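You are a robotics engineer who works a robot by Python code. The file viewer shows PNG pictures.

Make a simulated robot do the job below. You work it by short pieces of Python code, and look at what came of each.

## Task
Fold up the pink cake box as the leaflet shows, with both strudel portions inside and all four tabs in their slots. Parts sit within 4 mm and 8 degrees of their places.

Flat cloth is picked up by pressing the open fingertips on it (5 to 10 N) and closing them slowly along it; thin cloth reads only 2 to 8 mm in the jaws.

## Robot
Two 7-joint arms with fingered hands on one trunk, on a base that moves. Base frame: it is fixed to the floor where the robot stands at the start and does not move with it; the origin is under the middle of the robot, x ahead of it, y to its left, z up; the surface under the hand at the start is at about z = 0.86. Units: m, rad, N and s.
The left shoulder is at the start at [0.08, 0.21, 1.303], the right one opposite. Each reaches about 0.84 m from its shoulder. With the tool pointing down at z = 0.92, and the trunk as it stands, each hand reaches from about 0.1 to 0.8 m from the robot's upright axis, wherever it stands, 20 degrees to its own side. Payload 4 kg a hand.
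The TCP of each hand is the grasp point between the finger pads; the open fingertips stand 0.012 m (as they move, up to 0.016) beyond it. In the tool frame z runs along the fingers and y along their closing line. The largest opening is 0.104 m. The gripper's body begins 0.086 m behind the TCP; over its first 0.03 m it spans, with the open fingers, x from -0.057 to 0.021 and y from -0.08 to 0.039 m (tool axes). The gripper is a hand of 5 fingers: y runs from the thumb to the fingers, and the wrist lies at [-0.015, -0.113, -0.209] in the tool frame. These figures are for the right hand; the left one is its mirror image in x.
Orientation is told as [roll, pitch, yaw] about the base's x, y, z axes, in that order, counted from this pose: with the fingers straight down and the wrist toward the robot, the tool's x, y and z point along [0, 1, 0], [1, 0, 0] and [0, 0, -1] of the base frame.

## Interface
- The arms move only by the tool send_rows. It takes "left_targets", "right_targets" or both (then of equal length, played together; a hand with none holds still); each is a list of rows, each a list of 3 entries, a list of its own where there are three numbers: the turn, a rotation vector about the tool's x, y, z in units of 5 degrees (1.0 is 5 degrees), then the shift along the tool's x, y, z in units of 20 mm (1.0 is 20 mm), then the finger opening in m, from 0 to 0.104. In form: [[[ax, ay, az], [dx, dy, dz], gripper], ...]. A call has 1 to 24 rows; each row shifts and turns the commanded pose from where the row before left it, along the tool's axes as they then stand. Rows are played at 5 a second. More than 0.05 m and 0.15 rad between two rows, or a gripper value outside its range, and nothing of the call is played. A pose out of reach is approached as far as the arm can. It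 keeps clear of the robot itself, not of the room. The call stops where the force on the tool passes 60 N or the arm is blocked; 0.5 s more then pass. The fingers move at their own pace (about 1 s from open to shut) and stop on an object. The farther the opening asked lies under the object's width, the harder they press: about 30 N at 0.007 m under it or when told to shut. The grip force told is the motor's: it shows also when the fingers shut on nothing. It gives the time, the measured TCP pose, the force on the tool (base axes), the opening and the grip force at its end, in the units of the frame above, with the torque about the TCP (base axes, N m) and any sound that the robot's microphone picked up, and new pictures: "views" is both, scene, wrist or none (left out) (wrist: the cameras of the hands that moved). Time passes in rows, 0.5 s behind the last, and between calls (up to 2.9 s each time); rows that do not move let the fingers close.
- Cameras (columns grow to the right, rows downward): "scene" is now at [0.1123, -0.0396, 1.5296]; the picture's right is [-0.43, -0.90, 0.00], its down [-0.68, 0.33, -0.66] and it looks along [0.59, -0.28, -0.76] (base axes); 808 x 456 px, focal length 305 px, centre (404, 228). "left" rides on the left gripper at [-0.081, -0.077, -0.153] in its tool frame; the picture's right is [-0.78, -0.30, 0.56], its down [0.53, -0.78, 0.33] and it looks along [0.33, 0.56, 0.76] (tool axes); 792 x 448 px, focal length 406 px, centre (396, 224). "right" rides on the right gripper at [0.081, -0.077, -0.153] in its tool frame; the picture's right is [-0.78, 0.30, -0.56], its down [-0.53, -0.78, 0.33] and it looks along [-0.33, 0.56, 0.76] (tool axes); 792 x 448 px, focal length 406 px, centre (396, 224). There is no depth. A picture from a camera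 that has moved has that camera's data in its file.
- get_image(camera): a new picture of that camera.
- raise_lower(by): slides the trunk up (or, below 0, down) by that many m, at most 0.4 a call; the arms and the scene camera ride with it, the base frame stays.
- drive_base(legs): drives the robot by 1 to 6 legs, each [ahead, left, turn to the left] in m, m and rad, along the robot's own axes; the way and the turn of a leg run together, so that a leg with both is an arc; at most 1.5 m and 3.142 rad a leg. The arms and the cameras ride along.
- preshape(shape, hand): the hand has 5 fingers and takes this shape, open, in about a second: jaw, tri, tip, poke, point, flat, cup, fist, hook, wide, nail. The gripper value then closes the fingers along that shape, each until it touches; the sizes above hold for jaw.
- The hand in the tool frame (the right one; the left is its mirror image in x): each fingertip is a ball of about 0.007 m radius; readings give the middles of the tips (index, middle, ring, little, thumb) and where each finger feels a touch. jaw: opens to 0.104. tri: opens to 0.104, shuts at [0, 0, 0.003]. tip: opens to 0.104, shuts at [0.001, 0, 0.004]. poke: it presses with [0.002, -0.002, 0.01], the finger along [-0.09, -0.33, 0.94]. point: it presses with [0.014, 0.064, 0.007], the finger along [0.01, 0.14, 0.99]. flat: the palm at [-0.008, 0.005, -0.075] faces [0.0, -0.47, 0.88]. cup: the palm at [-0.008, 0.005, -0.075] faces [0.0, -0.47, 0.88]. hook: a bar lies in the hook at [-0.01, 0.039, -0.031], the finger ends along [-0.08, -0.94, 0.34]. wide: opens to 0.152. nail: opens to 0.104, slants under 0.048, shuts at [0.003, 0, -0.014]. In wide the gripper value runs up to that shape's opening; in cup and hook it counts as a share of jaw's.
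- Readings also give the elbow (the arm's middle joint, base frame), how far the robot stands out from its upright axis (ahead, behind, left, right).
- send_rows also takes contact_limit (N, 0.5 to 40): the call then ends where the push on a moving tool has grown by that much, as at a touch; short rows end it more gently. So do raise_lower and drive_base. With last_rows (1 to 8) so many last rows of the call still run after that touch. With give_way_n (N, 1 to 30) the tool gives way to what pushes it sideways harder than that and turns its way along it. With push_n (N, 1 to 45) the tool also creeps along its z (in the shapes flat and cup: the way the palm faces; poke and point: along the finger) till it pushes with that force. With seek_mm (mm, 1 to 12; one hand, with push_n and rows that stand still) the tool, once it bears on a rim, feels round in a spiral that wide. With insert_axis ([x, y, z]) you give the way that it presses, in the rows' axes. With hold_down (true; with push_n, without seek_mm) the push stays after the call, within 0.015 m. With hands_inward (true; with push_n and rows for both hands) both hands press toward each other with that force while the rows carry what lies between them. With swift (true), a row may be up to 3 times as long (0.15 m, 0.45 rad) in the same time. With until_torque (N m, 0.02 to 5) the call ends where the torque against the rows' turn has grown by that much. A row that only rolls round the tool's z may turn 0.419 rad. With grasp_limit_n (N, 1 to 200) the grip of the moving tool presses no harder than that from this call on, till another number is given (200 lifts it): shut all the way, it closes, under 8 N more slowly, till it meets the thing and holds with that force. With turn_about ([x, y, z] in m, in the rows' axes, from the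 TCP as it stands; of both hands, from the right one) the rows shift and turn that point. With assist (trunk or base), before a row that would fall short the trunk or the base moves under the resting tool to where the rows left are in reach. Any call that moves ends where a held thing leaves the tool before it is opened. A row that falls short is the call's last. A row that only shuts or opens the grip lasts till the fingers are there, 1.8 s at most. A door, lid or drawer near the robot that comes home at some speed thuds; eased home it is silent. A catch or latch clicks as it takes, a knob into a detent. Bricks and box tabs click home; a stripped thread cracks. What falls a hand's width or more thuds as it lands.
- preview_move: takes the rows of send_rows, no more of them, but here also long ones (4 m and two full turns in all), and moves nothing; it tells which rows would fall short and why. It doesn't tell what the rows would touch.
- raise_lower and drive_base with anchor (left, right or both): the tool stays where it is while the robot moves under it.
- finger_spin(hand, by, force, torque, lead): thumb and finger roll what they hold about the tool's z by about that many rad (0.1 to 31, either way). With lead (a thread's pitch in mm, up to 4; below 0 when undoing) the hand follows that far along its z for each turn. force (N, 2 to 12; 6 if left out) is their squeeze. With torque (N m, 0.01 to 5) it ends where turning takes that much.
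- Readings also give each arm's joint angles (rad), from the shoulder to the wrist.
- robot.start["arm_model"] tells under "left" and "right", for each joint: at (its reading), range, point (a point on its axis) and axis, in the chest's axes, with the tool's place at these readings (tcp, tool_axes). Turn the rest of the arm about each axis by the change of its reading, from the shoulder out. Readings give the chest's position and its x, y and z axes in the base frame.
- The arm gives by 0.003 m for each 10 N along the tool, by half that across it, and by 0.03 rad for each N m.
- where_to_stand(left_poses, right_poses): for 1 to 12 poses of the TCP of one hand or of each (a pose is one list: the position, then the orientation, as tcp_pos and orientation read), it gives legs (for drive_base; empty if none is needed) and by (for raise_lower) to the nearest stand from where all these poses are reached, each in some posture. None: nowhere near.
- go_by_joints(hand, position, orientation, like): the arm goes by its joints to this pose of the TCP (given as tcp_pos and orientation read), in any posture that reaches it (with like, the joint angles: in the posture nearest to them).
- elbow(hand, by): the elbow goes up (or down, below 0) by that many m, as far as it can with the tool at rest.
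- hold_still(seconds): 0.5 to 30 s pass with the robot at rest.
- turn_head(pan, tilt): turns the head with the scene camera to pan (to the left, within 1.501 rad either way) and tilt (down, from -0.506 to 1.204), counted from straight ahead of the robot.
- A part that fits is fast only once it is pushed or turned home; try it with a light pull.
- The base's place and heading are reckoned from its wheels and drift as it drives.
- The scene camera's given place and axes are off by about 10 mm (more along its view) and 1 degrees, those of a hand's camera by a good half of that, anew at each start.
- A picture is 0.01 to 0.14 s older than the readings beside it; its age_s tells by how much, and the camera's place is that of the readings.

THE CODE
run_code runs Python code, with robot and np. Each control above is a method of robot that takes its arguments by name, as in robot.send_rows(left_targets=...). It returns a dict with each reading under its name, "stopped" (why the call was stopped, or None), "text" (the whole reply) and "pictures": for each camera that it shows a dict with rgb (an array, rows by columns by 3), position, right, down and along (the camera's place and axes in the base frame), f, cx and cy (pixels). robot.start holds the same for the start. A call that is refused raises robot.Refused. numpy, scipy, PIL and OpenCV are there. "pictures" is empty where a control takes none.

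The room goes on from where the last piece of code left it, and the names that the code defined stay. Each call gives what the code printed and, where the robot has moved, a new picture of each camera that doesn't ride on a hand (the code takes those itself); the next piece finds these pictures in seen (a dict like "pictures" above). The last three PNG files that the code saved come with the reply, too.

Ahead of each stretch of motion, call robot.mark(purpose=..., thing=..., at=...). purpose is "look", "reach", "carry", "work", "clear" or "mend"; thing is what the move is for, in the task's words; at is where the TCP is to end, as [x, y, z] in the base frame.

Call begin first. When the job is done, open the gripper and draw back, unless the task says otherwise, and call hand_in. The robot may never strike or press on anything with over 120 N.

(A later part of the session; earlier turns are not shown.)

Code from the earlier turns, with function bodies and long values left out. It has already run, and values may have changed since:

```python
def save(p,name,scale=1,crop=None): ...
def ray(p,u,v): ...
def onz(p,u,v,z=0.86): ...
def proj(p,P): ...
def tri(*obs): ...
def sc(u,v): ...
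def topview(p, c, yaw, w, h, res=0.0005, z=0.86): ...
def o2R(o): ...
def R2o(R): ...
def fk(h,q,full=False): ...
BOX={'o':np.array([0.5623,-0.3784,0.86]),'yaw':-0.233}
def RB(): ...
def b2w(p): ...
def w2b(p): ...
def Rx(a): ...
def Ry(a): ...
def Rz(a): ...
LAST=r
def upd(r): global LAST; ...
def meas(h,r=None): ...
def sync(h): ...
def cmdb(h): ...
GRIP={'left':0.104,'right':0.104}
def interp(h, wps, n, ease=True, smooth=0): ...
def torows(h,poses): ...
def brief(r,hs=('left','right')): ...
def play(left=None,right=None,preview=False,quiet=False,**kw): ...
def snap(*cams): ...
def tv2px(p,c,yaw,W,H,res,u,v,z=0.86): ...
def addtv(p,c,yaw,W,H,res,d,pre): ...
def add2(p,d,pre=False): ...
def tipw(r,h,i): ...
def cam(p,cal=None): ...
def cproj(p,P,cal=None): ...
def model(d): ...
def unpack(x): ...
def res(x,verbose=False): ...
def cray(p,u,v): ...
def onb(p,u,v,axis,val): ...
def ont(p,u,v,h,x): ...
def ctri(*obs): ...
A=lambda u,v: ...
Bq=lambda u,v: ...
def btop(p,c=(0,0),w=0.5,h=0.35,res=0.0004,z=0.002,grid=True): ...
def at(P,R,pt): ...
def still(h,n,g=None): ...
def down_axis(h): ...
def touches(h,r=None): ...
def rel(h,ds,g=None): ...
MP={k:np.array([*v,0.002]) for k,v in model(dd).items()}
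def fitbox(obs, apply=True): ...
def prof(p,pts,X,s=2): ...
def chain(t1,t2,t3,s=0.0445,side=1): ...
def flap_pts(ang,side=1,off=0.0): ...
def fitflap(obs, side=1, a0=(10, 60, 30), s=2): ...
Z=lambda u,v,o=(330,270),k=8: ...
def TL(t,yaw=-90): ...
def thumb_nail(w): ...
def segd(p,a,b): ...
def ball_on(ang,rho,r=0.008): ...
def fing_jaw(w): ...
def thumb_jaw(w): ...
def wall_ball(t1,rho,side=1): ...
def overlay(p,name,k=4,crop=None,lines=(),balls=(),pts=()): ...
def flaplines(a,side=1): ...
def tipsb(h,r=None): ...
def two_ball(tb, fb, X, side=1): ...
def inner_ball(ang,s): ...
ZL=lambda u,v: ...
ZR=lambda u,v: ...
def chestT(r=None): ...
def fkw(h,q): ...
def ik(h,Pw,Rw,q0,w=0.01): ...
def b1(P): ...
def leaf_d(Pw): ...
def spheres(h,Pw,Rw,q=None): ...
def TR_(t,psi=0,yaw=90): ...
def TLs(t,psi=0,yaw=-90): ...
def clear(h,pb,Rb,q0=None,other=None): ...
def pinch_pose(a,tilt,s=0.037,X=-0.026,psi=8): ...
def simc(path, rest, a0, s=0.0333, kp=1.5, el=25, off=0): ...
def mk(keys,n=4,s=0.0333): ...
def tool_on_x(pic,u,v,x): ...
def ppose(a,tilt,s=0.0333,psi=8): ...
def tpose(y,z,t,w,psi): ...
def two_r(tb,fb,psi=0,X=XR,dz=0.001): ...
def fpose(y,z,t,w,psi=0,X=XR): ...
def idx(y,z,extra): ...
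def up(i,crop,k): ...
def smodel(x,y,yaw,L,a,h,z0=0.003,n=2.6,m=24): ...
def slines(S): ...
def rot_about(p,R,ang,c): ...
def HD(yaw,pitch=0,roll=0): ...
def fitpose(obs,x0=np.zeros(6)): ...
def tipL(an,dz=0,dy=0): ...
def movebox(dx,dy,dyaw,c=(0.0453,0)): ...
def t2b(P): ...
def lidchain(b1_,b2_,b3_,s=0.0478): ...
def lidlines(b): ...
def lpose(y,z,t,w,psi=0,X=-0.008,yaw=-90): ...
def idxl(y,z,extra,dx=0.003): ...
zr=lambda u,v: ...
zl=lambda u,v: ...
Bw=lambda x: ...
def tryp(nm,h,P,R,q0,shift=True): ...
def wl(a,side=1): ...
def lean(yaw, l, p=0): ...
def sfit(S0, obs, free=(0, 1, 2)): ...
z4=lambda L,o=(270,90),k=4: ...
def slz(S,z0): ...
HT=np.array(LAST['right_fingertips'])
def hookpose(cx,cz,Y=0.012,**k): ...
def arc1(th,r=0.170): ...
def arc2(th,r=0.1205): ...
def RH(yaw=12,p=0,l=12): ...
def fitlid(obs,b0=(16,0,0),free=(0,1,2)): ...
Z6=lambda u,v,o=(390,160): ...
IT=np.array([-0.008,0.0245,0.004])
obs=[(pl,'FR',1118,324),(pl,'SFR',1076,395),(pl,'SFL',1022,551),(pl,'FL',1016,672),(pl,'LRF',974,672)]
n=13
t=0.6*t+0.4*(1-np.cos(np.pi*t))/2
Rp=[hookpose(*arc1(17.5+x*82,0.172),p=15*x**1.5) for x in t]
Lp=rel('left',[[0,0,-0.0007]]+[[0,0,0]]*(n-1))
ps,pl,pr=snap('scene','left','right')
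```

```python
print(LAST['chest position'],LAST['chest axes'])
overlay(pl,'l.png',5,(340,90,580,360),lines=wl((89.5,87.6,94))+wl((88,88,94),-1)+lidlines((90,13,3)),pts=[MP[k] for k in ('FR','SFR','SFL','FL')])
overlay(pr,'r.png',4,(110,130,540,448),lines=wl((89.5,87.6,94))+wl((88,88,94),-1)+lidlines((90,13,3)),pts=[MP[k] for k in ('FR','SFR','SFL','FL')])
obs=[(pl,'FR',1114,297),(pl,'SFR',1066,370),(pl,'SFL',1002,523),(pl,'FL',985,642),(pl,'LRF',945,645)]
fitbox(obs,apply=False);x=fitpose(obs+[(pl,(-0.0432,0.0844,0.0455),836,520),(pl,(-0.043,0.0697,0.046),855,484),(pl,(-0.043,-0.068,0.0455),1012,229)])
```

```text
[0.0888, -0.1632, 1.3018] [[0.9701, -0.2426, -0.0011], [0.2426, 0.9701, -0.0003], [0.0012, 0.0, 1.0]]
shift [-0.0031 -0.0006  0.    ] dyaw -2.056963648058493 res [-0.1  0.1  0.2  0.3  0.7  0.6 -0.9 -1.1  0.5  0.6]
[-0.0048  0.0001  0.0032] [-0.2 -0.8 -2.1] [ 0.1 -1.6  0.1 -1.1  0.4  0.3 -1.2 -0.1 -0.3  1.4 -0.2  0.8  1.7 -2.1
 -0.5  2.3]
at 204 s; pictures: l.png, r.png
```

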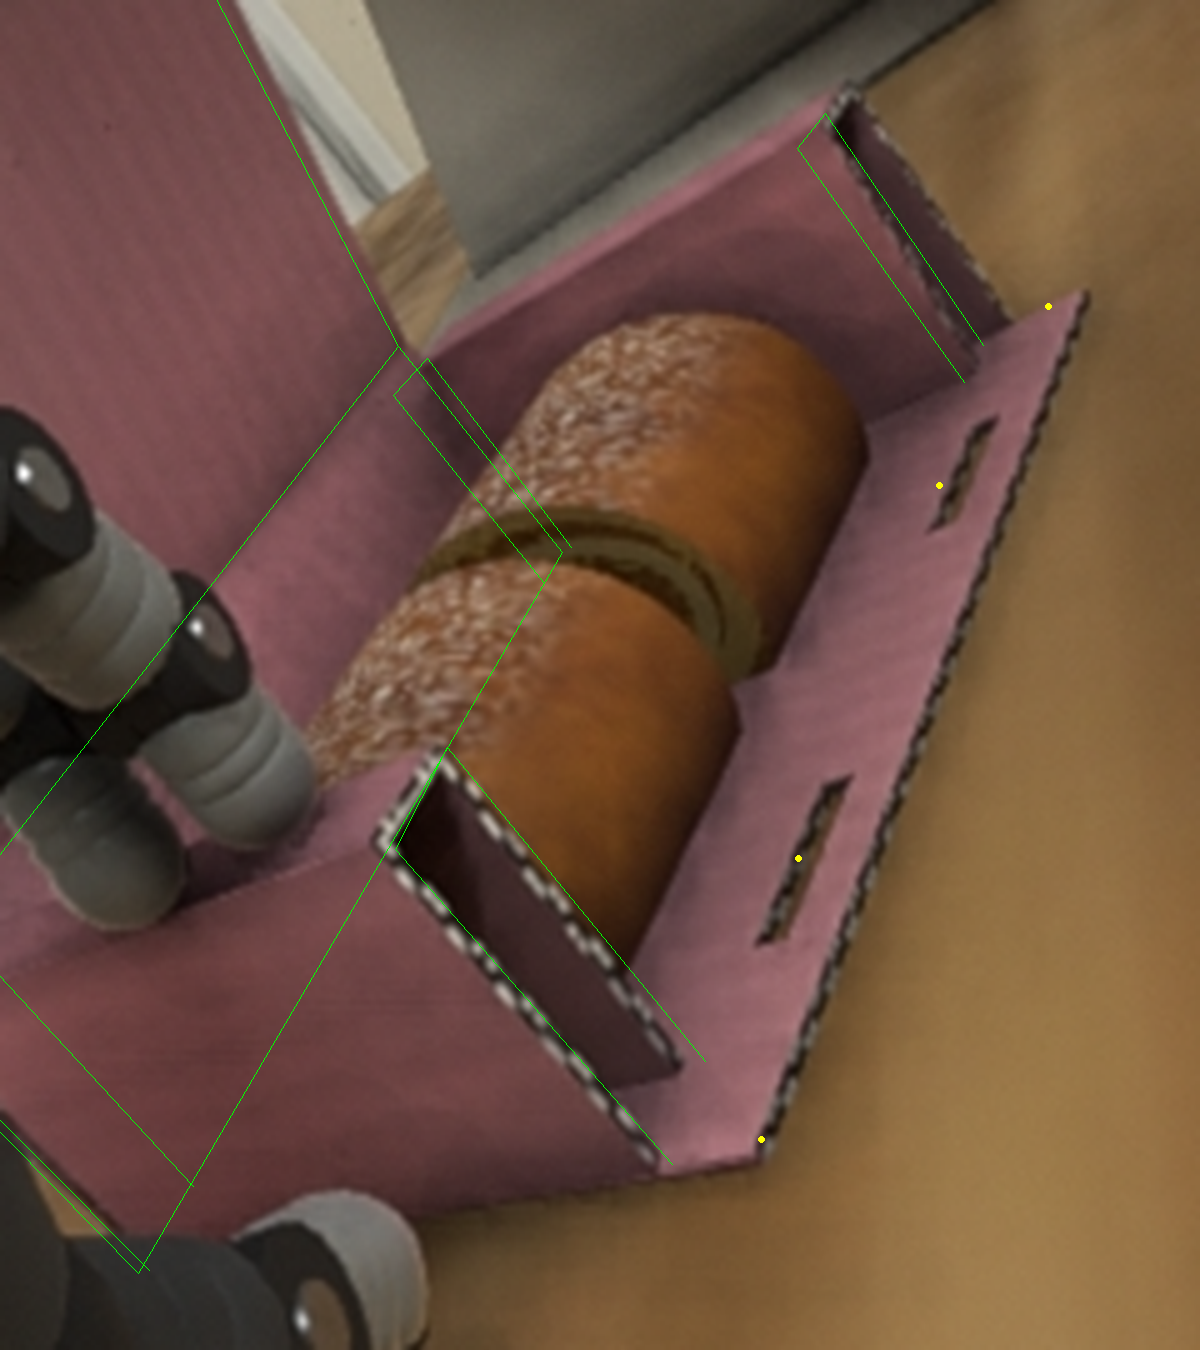

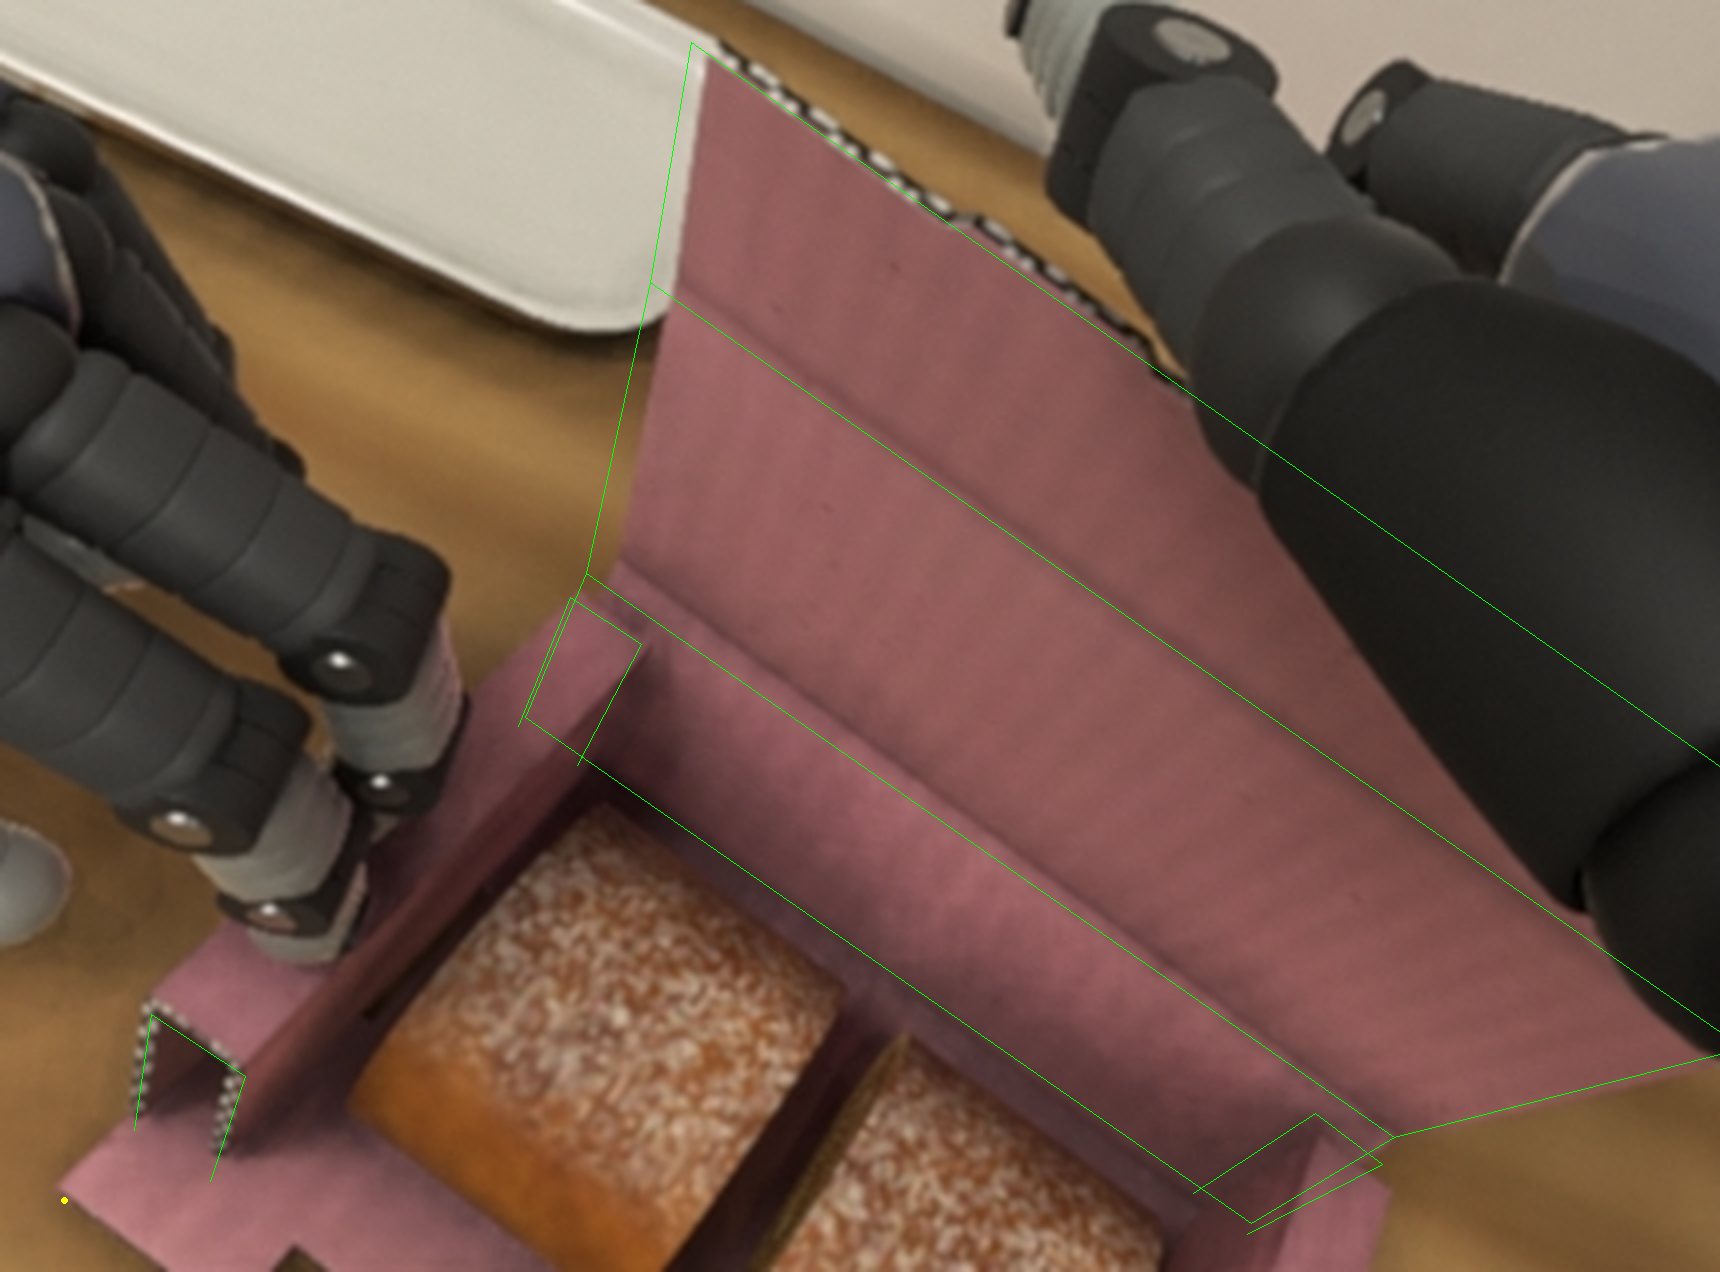

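```python
movebox(-0.003,-0.0015,-2,c=(0,0))
print(tipsb('right')[0],tipsb('left')[:2])
pts=[arc2(108,0.1215),arc2(116,0.121),arc2(124,0.1205),arc2(130,0.12),arc2(135,0.1195),(-0.035,0.129),(-0.0355,0.116),(-0.0355,0.103),(-0.0355,0.092),(-0.0355,0.083),(-0.0355,0.078)]
Ys=[0.016,0.016,0.016,0.016,0.016,0.014,0.010,0.005,0.0,-0.004,-0.006]
Rp=[hookpose(*p,Y=y,p=15,yaw=13) for p,y in zip(pts,Ys)]
Lp=rel('left',[[0,0,0]]*3+[[0,0.001,0.004],[0,0.013,0.006],[0,0.013,0.006],[0,0.006,0.005],[0,0.001,0.004]]+[[0,0,0]]*3)
q=None;qr=None
for a,b_ in zip(Lp,Rp):
    cr=clear('right',b_[0],b_[1],qr);qr=cr[0]
    So=spheres('right',b2w(b_[0]),RB()@b_[1],qr)
    c=clear('left',a[0],a[1],q,So);q=c[0]
    print((a[0]+a[1]@IT).round(3),'idx',(b_[0]+b_[1]@HT[0]).round(3),'thumb',(b_[0]+b_[1]@HT[4]).round(3),c[3],cr[5],qr)
play(left=Lp,right=Rp,preview=True)
```

```text
[0.026  0.0149 0.1705] [array([-0.0263,  0.078 ,  0.0544]), array([-0.0106,  0.0854,  0.055 ])]
[-0.026  0.078  0.051] idx [0.015 0.016 0.169] thumb [0.014 0.051 0.206] 0.094 0.23 [-0.44  0.02 -0.25  2.07 -0.48 -1.29  0.79]
[-0.026  0.078  0.051] idx [-0.001  0.016  0.163] thumb [-0.002  0.051  0.2  ] 0.096 0.236 [-0.47 -0.02 -0.28  2.08 -0.53 -1.29  0.84]
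[-0.026  0.078  0.051] idx [-0.015  0.016  0.155] thumb [-0.017  0.051  0.192] 0.087 0.241 [-0.49 -0.07 -0.3   2.09 -0.58 -1.28  0.9 ]
[-0.026  0.079  0.055] idx [-0.026  0.016  0.148] thumb [-0.027  0.051  0.185] 0.078 0.244 [-0.51 -0.1  -0.32  2.09 -0.62 -1.26  0.94]
[-0.026  0.092  0.061] idx [-0.034  0.016  0.141] thumb [-0.035  0.051  0.178] 0.081 0.246 [-0.52 -0.12 -0.33  2.08 -0.65 -1.25  0.97]
[-0.026  0.105  0.067] idx [-0.035  0.014  0.129] thumb [-0.036  0.049  0.167] 0.087 0.244 [-0.52 -0.15 -0.33  2.06 -0.66 -1.2   1.  ]
[-0.026  0.111  0.072] idx [-0.036  0.01   0.116] thumb [-0.037  0.045  0.154] 0.093 0.239 [-0.52 -0.19 -0.32  2.04 -0.68 -1.15  1.02]
[-0.026  0.112  0.076] idx [-0.036  0.005  0.103] thumb [-0.037  0.04   0.141] 0.098 0.233 [-0.51 -0.23 -0.3   2.02 -0.69 -1.09  1.04]
[-0.026  0.112  0.076] idx [-0.036  0.     0.092] thumb [-0.037  0.035  0.13 ] 0.103 0.227 [-0.51 -0.26 -0.29  2.   -0.7  -1.05  1.05]
[-0.026  0.112  0.076] idx [-0.036 -0.004  0.083] thumb [-0.037  0.031  0.121] 0.108 0.223 [-0.51 -0.28 -0.28  1.99 -0.7  -1.01  1.07]
[-0.026  0.112  0.076] idx [-0.036 -0.006  0.078] thumb [-0.037  0.029  0.116] 0.111 0.22 [-0.51 -0.29 -0.27  1.98 -0.71 -0.99  1.08]
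every row is in reach
left fingertips at the last pose, as now bent (base frame): [[0.544, -0.19, 0.936], [0.562, -0.193, 0.937], [0.585, -0.133, 0.964], [0.597, -0.13, 0.968], [0.558, -0.152, 0.907]]
right fingertips at the last pose, as now bent (base frame): [[0.472, -0.281, 0.938], [0.472, -0.298, 0.928], [0.46, -0.313, 0.928], [0.441, -0.33, 0.937], [0.49, -0.249, 0.974]]
at 204 s; pictures: scene
```

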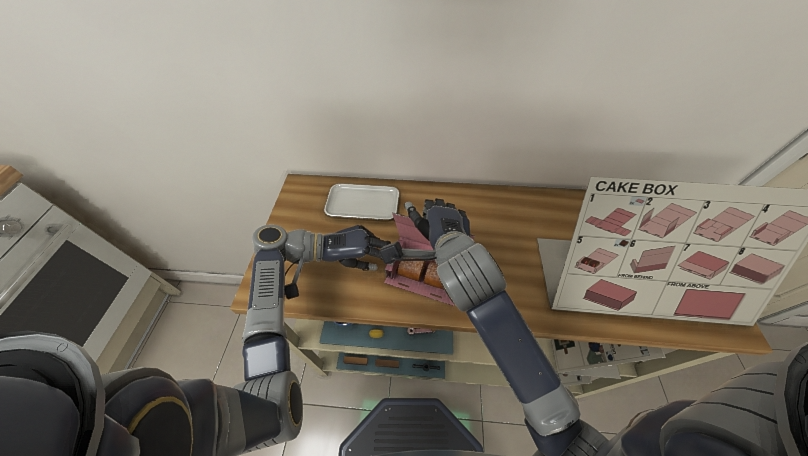

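```python
robot.mark(purpose='work',thing='lid of the cake box',at=b2w(Rp[-1][0]).tolist())
r=play(left=Lp,right=Rp)
print(tipsb('left'),tipsb('right'),touches('right'))
ps,pl,pr=snap('scene','left','right')
overlay(pl,'l.png',2,None,lines=wl((89.5,87.6,94))+lidlines((90,85,0)),pts=[MP[k] for k in ('FR','SFR','SFL','FL')]);save(pr,'r.png',1);overlay(ps,'s.png',5,(330,170,550,330),lines=lidlines((90,85,0)))
```

```text
t 206.9 stopped: None
left tcp [-0.0294  0.134   0.0633] rpy [ -0.0573 -37.8725 -62.9976] F [-0.0829  0.6657  0.9   ] w 0.0336 gf 0.0
   index [-0.0272  0.1109  0.0751] thumb [-0.0377  0.1497  0.046 ] q [0.25, 0.332, 0.073, 1.203, 1.272, -1.745, -1.658]
right tcp [-0.065  -0.0151  0.052 ] rpy [ 11.8029 -15.0688  12.9766] F [-0.1381  1.1095  1.5   ] w 0.0399 gf 0.1
   index [-0.0401 -0.005   0.0776] thumb [-0.0414  0.0316  0.114 ] q [-0.499, -0.291, -0.288, 1.979, -0.723, -0.995, 1.08]
  > right_touch: [-, -, [-0.0319, 0.027, -0.0094], -, -]
  > left joints allow a turn about the tool's z of: [1.745, -3.142]
  > right joints allow a turn about the tool's z of: [1.222, -2.443]
[array([-0.0272,  0.1109,  0.0751]), array([-0.0114,  0.1184,  0.0756]), array([-0.0249,  0.1808,  0.103 ]), array([-0.0177,  0.19  ,  0.1075]), array([-0.0377,  0.1497,  0.046 ])] [array([-0.0401, -0.005 ,  0.0776]), array([-0.03  , -0.0181,  0.0697]), array([-0.0317, -0.0389,  0.0697]), array([-0.0374, -0.0622,  0.0772]), array([-0.0414,  0.0316,  0.114 ])] ([None, None, [-0.0319, 0.027, -0.0094], None, None], [None, None, array([-0.0329, -0.0417,  0.0616]), None, None])
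at 207 s; pictures: scene, l.png, r.png, s.png
```

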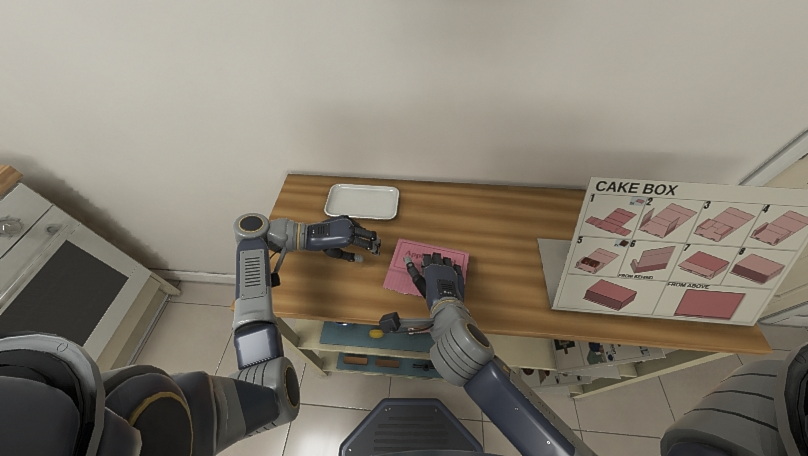

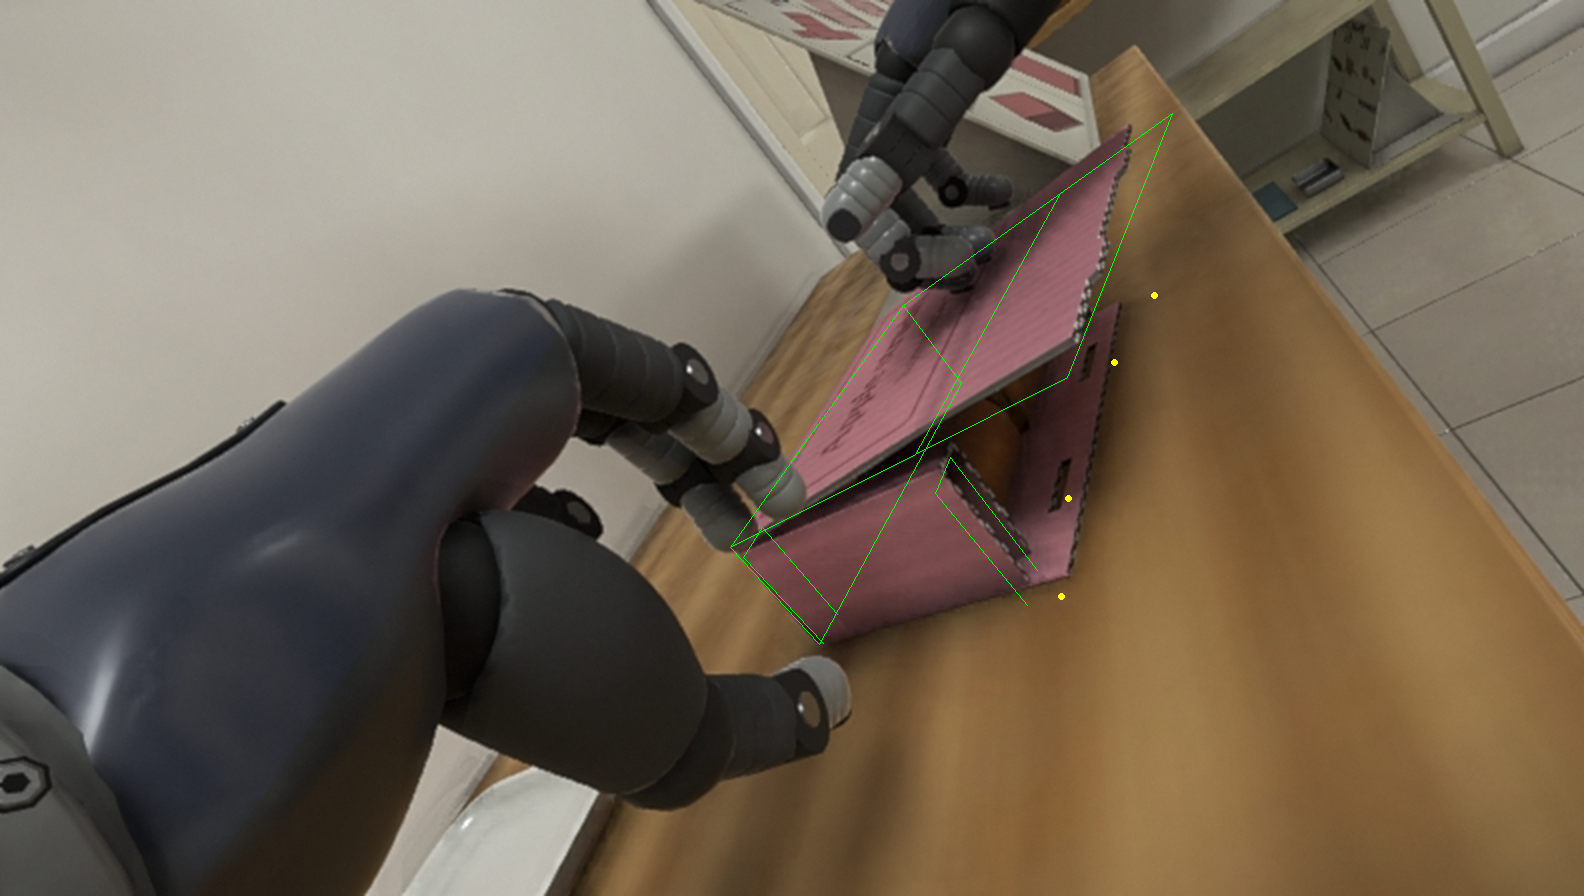

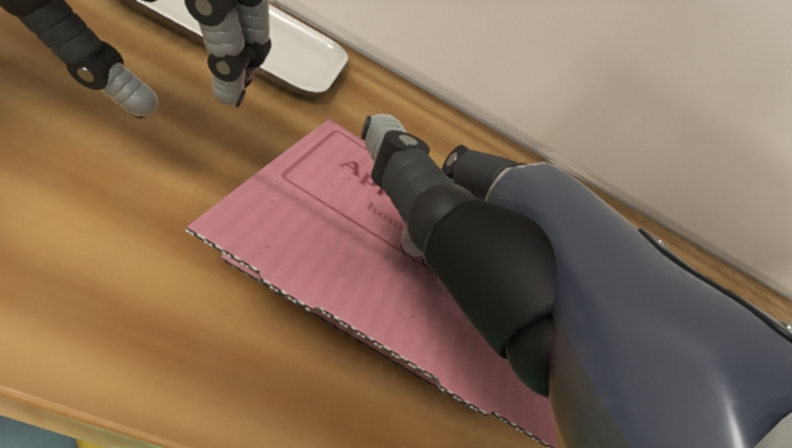

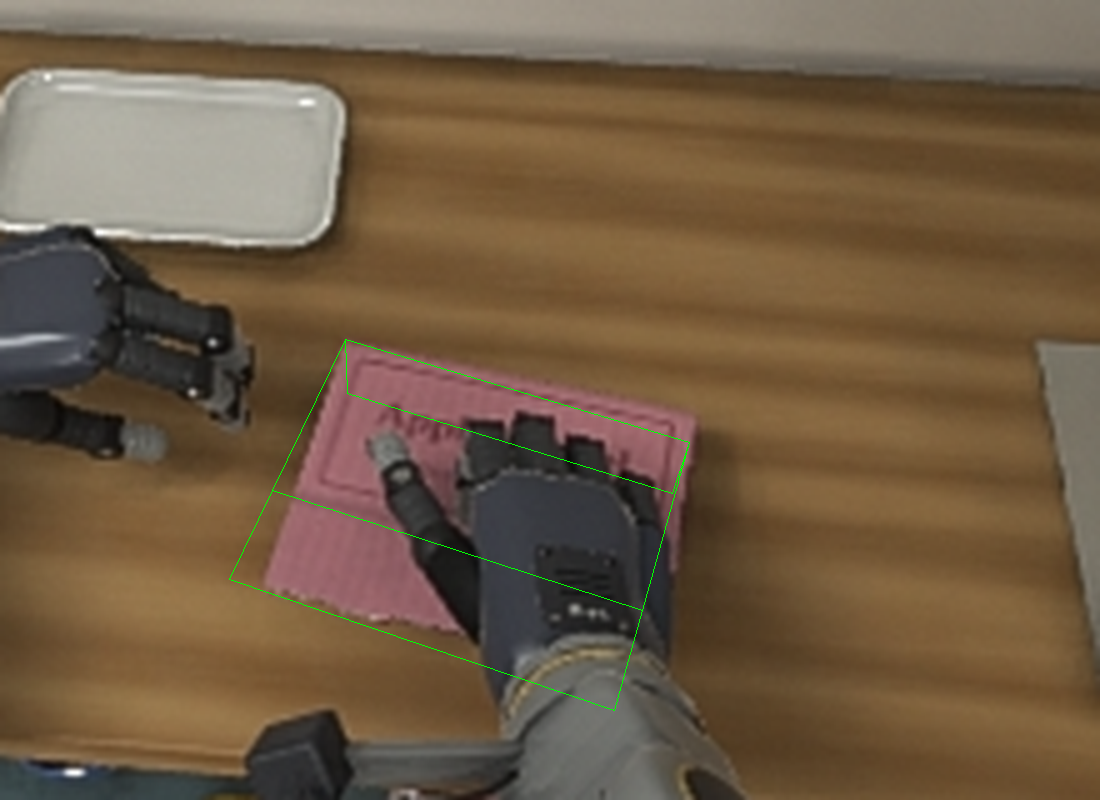

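```python
save(pl,'l.png',5,(350,50,600,340))
obs=[(pl,'FR',1119,303),(pl,'SFR',1088,362),(pl,'SFL',1060,485),(pl,'FL',1070,574),(pl,'LRF',1029,584)]
fitbox(obs,apply=True)
b=fitlid([(pl,3,0.0841,1075,343),(pl,3,-0.0841,1129,127),(pl,2,0.0841,937,422),(pr,3,0.0841,2*187,2*229),(pr,1,0.0841,2*329,2*120),(ps,1,0.0841,*Z(347,341,(330,170),5)),(ps,1,-0.0841,*Z(698,415,(330,170),5)),(ps,3,0.0841,*Z(265,585,(330,170),5))],b0=(88,85,0))
overlay(pl,'l2.png',5,(350,50,600,340),lines=wl((89.5,87.6,94))+lidlines(b),pts=[MP[k] for k in ('FR','SFR','SFL','FL')])
print(tipsb('left'),tipsb('right'),BOX)
```

```text
shift [ 0.0085 -0.0033  0.    ] dyaw 5.658591625134469 res [ 0.1 -0.1  0.2  0.8  0.3  0.7 -1.4 -0.5  1.2 -0.4]
[90.7 83.8 -0.4] [ 0.7 -0.8  1.6 -0.6 -5.8  5.5 -5.7 -1.9 -1.2 -2.3 -0.6 -0.2 -0.8 -0.3
 -1.4  0.5] [[0.0453, 0.001], [0.0447, 0.0505], [-0.0466, 0.0592], [-0.0942, 0.064]]
[array([-0.0242,  0.1172,  0.0751]), array([-0.0078,  0.1231,  0.0756]), array([-0.015 ,  0.1865,  0.103 ]), array([-0.007 ,  0.195 ,  0.1075]), array([-0.0309,  0.1569,  0.046 ])] [array([-0.0485,  0.0032,  0.0776]), array([-0.0398, -0.0109,  0.0697]), array([-0.0435, -0.0314,  0.0697]), array([-0.0515, -0.054 ,  0.0772]), array([-0.0462,  0.0397,  0.114 ])] {'o': array([ 0.5104, -0.305 ,  0.86  ]), 'yaw': np.float64(-0.48872269490960635)}
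at 207 s; pictures: l.png, l2.png
```

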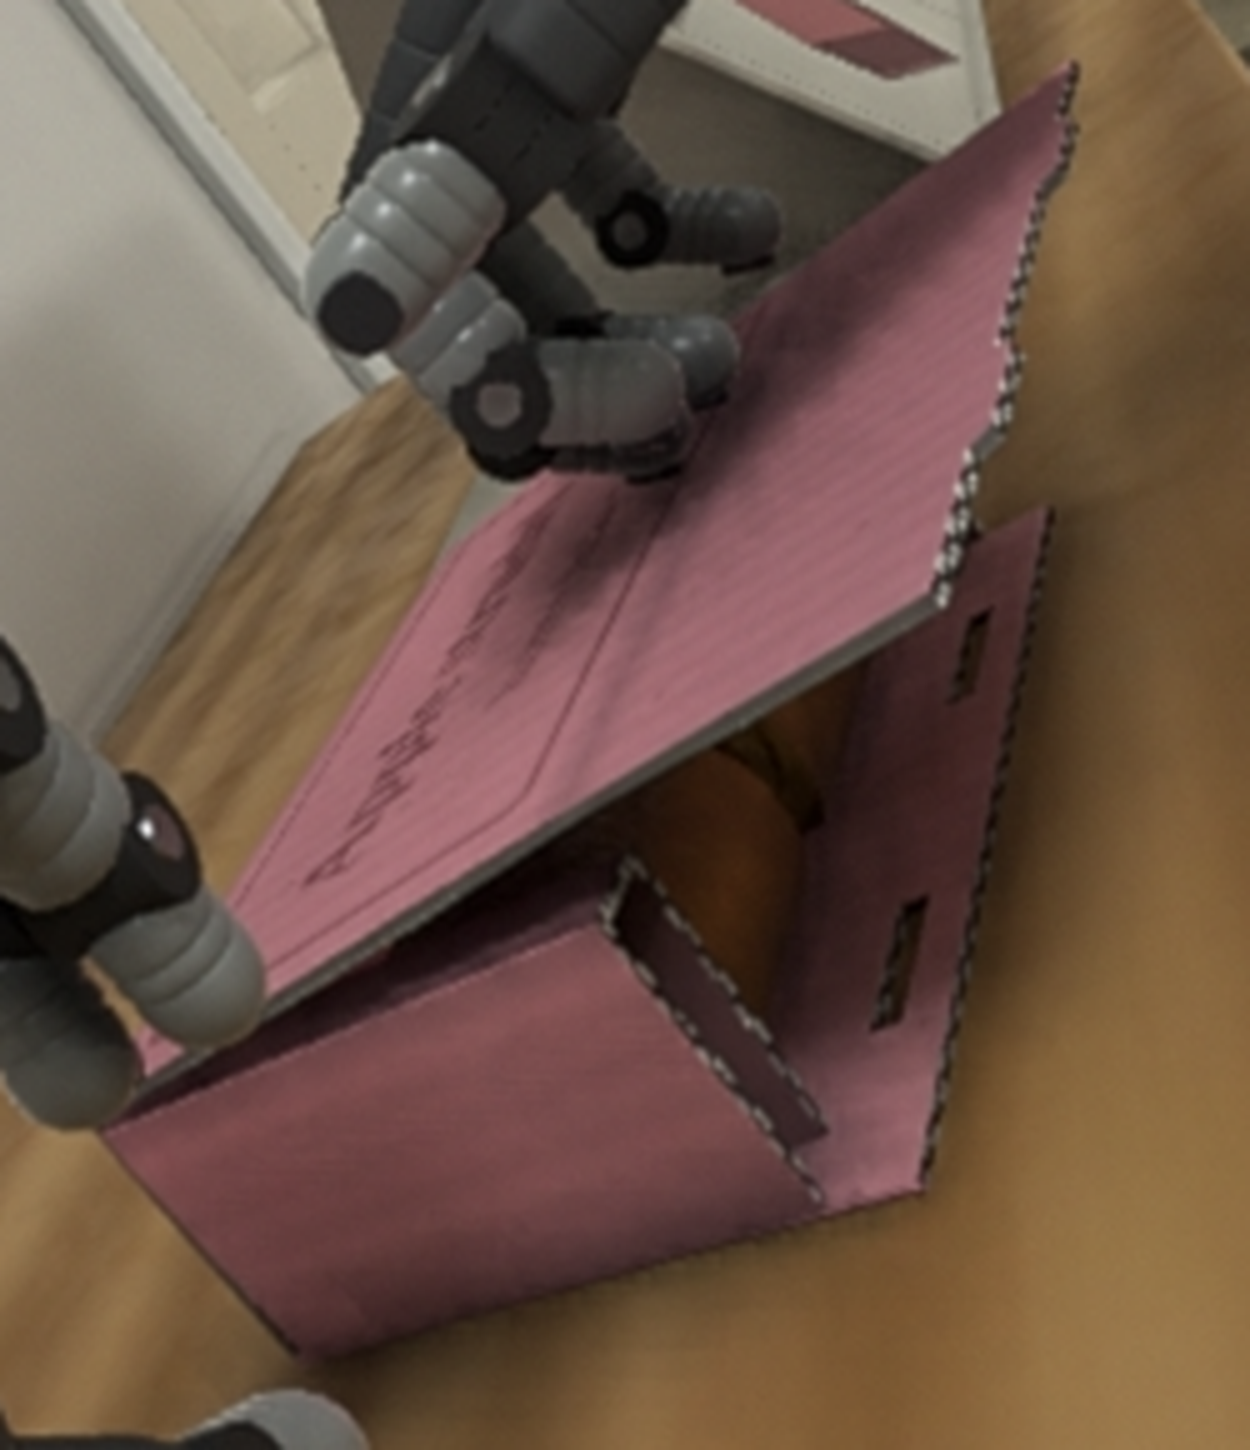

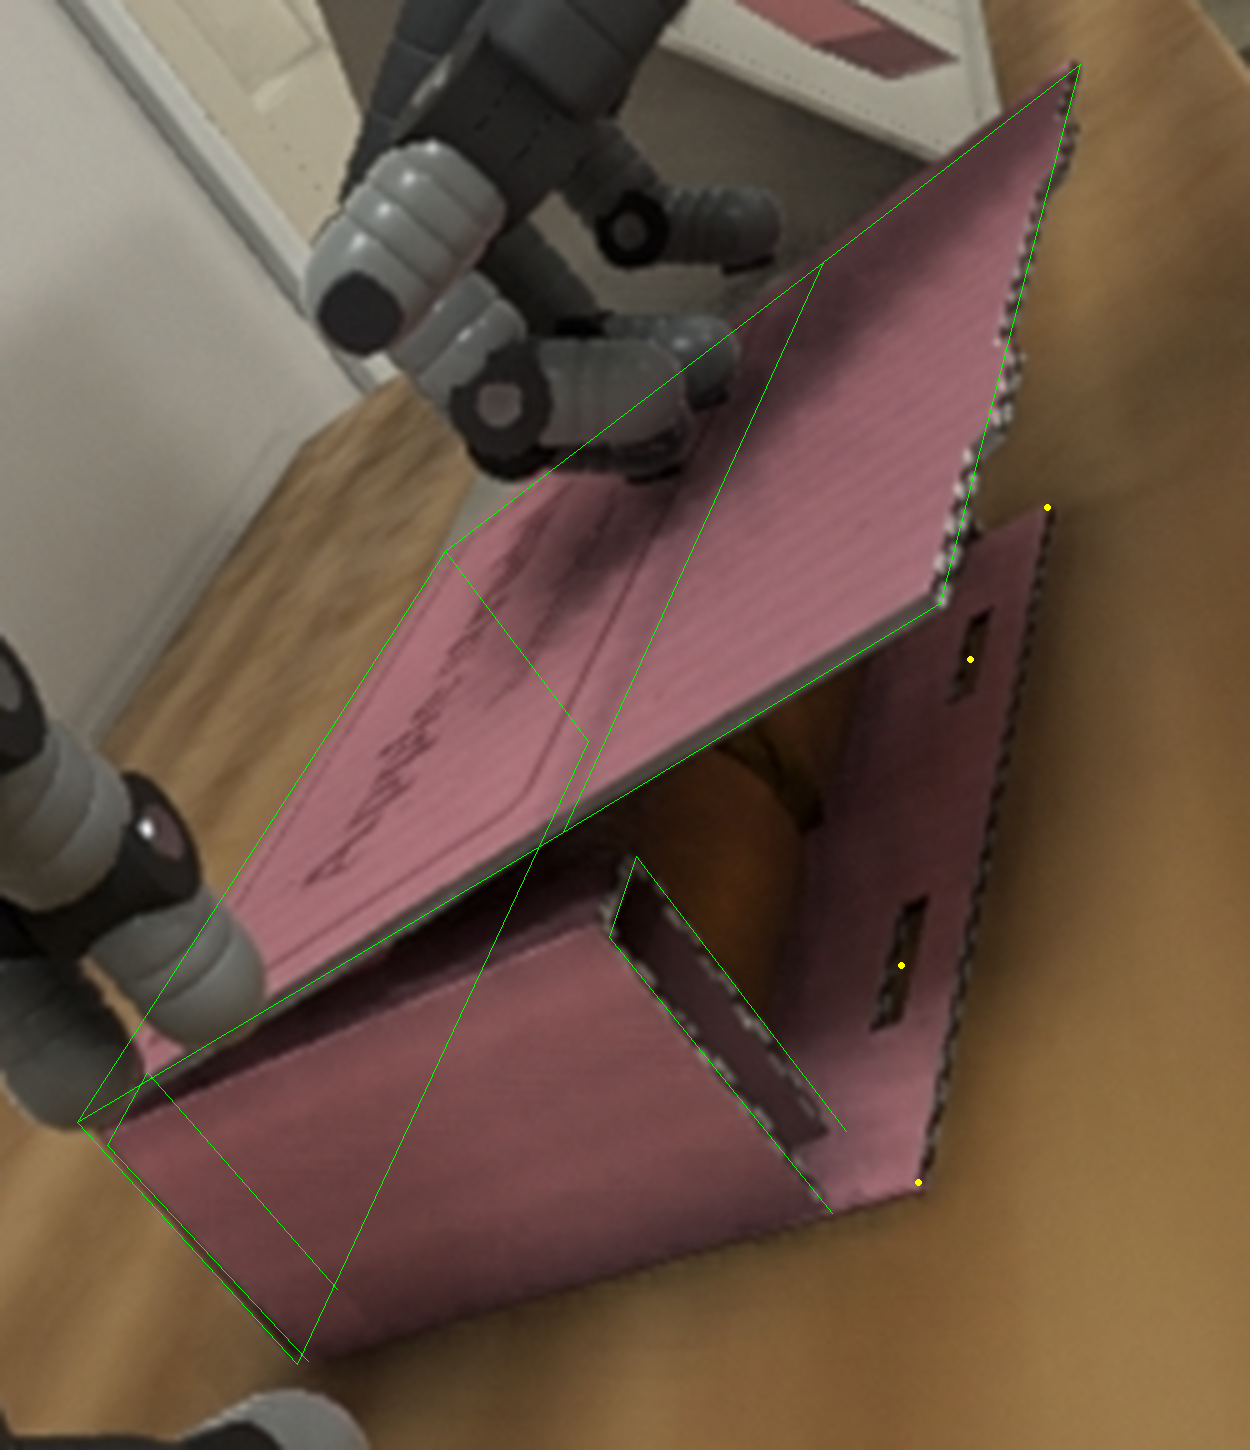

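```python
pL,RL=cmdb('left');i0=pL+RL@IT;print(i0,cmdb('right')[0])
def lp(x,y,z): return (at([x,y,z],RL,IT),RL,0.035)
Lp=[lp(-0.024,0.106,0.076),lp(-0.0245,0.089,0.0755),lp(-0.025,0.075,0.0725),lp(-0.025,0.0705,0.067),lp(-0.025,0.070,0.062),lp(-0.025,0.070,0.058),lp(-0.025,0.070,0.056),lp(-0.025,0.070,0.055)]
Lp+=[Lp[-1]]*3
pR,RR=cmdb('right')
Rp=still('right',4)+interp('right',[(pR+[0.008,0,0.022],RR,0.104),([-0.018,0.0,0.088],HD(2,3,0),0.104)],7,smooth=1)
q=None;qr=None
for a,b_ in zip(Lp,Rp):
    cr=clear('right',b_[0],b_[1],qr);qr=cr[0]
    So=spheres('right',b2w(b_[0]),RB()@b_[1],qr)
    c=clear('left',a[0],a[1],q,So);q=c[0]
    pip=a[0]+a[1]@np.array([0.0,0.048,-0.045]);th=b_[0]+b_[1]@HT[4]
    print('pip',pip.round(3),'rthumb',th.round(3),round(np.linalg.norm(pip-th),3),c[3],qr)
play(left=Lp,right=Rp,preview=True)
```

```text
[-0.0227  0.1178  0.0758] [-0.0721 -0.006   0.0519]
pip [-0.021  0.12   0.129] rthumb [-0.042  0.037  0.116] 0.087 0.1 [-0.5  -0.29 -0.28  1.98 -0.71 -0.98  1.07]
pip [-0.021  0.103  0.129] rthumb [-0.042  0.037  0.116] 0.071 0.083 [-0.5  -0.29 -0.28  1.98 -0.71 -0.98  1.07]
pip [-0.022  0.089  0.126] rthumb [-0.042  0.037  0.116] 0.057 0.069 [-0.5  -0.29 -0.28  1.98 -0.71 -0.98  1.07]
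pip [-0.022  0.084  0.12 ] rthumb [-0.042  0.037  0.116] 0.052 0.063 [-0.5  -0.29 -0.28  1.98 -0.71 -0.98  1.07]
pip [-0.022  0.084  0.115] rthumb [-0.037  0.037  0.128] 0.051 0.06 [-0.49 -0.27 -0.27  2.   -0.68 -1.02  1.03]
pip [-0.022  0.084  0.111] rthumb [-0.028  0.038  0.136] 0.052 0.06 [-0.49 -0.22 -0.27  2.02 -0.64 -1.09  0.98]
pip [-0.022  0.084  0.109] rthumb [-0.016  0.041  0.137] 0.051 0.06 [-0.48 -0.13 -0.27  2.   -0.6  -1.21  0.93]
pip [-0.022  0.084  0.108] rthumb [-0.003  0.044  0.136] 0.052 0.061 [-0.48 -0.04 -0.27  1.97 -0.56 -1.33  0.89]
pip [-0.022  0.084  0.108] rthumb [0.01  0.047 0.135] 0.056 0.064 [-0.48  0.05 -0.26  1.93 -0.54 -1.43  0.86]
pip [-0.022  0.084  0.108] rthumb [0.02  0.049 0.134] 0.061 0.067 [-0.48  0.12 -0.25  1.88 -0.52 -1.51  0.84]
pip [-0.022  0.084  0.108] rthumb [0.029 0.05  0.134] 0.066 0.07 [-0.48  0.17 -0.25  1.85 -0.5  -1.57  0.83]
every row is in reach
left fingertips at the last pose, as now bent (base frame): [[0.52, -0.231, 0.915], [0.538, -0.234, 0.916], [0.561, -0.174, 0.943], [0.572, -0.171, 0.947], [0.533, -0.193, 0.886]]
right fingertips at the last pose, as now bent (base frame): [[0.527, -0.302, 0.966], [0.524, -0.32, 0.959], [0.51, -0.334, 0.965], [0.493, -0.346, 0.979], [0.558, -0.27, 0.992]]
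at 207 s; pictures: scene
```

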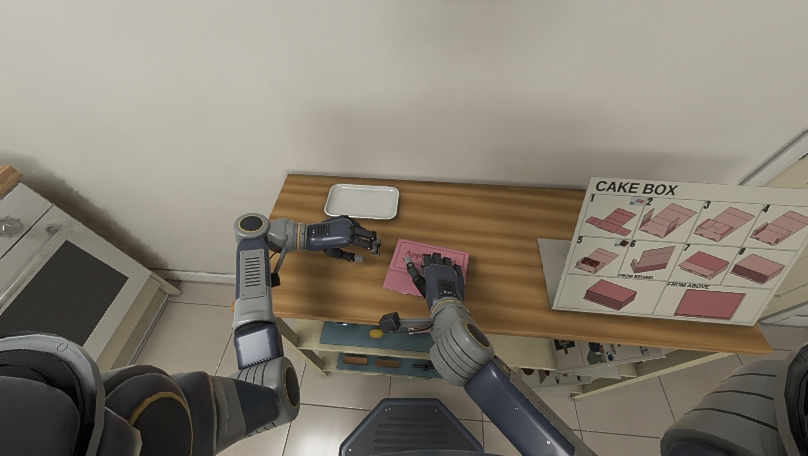

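```python
Rp=still('right',4)+interp('right',[(pR+[0.008,0,0.022],RR,0.104),([-0.018,-0.012,0.088],HD(2,3,0),0.104)],7,smooth=1)
robot.mark(purpose='work',thing='lid of the cake box',at=b2w(Lp[-1][0]).tolist())
r=play(left=Lp,right=Rp)
robot.mark(purpose='reach',thing='front flap of the cake box',at=b2w([-0.018,0.0,0.05]).tolist())
r=upd(robot.preshape(shape='wide',hand='right'));GRIP['right']=0.152;brief(r);print(r['right_fingertips']);print(tipsb('left'))
ps,pl,pr=snap('scene','left','right')
overlay(pl,'l.png',2,None,lines=wl((89.5,87.6,94))+lidlines((90,91.5,0)),pts=[MP[k] for k in ('FR','SFR','SFL','FL')]);overlay(pr,'r.png',2,None,lines=lidlines((90,91.5,0)),balls=tipsb('right'));overlay(ps,'s.png',5,(330,170,550,330),lines=lidlines((90,91.5,0)))
```

```text
t 209.5 stopped: None
left tcp [-0.0271  0.0936  0.0449] rpy [  0.1719 -38.2163 -69.    ] F [-1.2116  0.1486  5.5   ] w 0.0343 gf 0.1
   index [-0.0271  0.0701  0.0573] thumb [-0.0337  0.1101  0.0275] q [0.162, 0.248, 0.044, 1.236, 1.297, -1.621, -1.677]
right tcp [-0.0186 -0.0107  0.0871] rpy [ 0.1146 -2.8075  2.1041] F [-0.3532 -0.1878 -1.2   ] w 0.0399 gf 0.0
   index [ 0.0125 -0.0018  0.1053] thumb [0.0259 0.0407 0.1313] q [-0.443, 0.138, -0.257, 1.89, -0.496, -1.555, 0.801]
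  > left_touch: [[-0.0094, 0.0207, 0.0099], [0.0069, 0.0234, 0.0117], -, -, -]
  > left joints allow a turn about the tool's z of: [1.745, -3.316]
  > right joints allow a turn about the tool's z of: [2.793, -4.363]
t 210.4 stopped: None
left tcp [-0.027   0.0932  0.0453] rpy [  0.1719 -38.2163 -69.    ] F [-1.6418 -0.5333  4.7   ] w 0.0338 gf 0.0
   index [-0.0273  0.0703  0.0571] thumb [-0.0336  0.1097  0.0279] q [0.161, 0.248, 0.044, 1.237, 1.299, -1.621, -1.677]
right tcp [-0.0192 -0.0108  0.0874] rpy [ 0.1719 -3.094   2.1614] F [0.4471 0.0112 0.    ] w 0.128 gf 0.1
   index [ 0.0607 -0.0017  0.1059] thumb [-0.0978 -0.0071  0.0932] q [-0.445, 0.134, -0.258, 1.892, -0.497, -1.553, 0.801]
  > left_touch: [-, [0.0083, 0.0246, 0.0118], -, -, -]
[[0.0061, 0.081, -0.0141], [-0.0112, 0.0784, -0.0118], [-0.027, 0.0796, -0.0143], [-0.0457, 0.0742, -0.0339], [0.0067, -0.078, -0.01]]
[array([-0.0273,  0.0703,  0.0571]), array([-0.0108,  0.0757,  0.0578]), array([-0.018 ,  0.1394,  0.0849]), array([-0.0099,  0.1479,  0.0893]), array([-0.0336,  0.1097,  0.0279])]
at 211 s; pictures: scene, l.png, r.png, s.png
```

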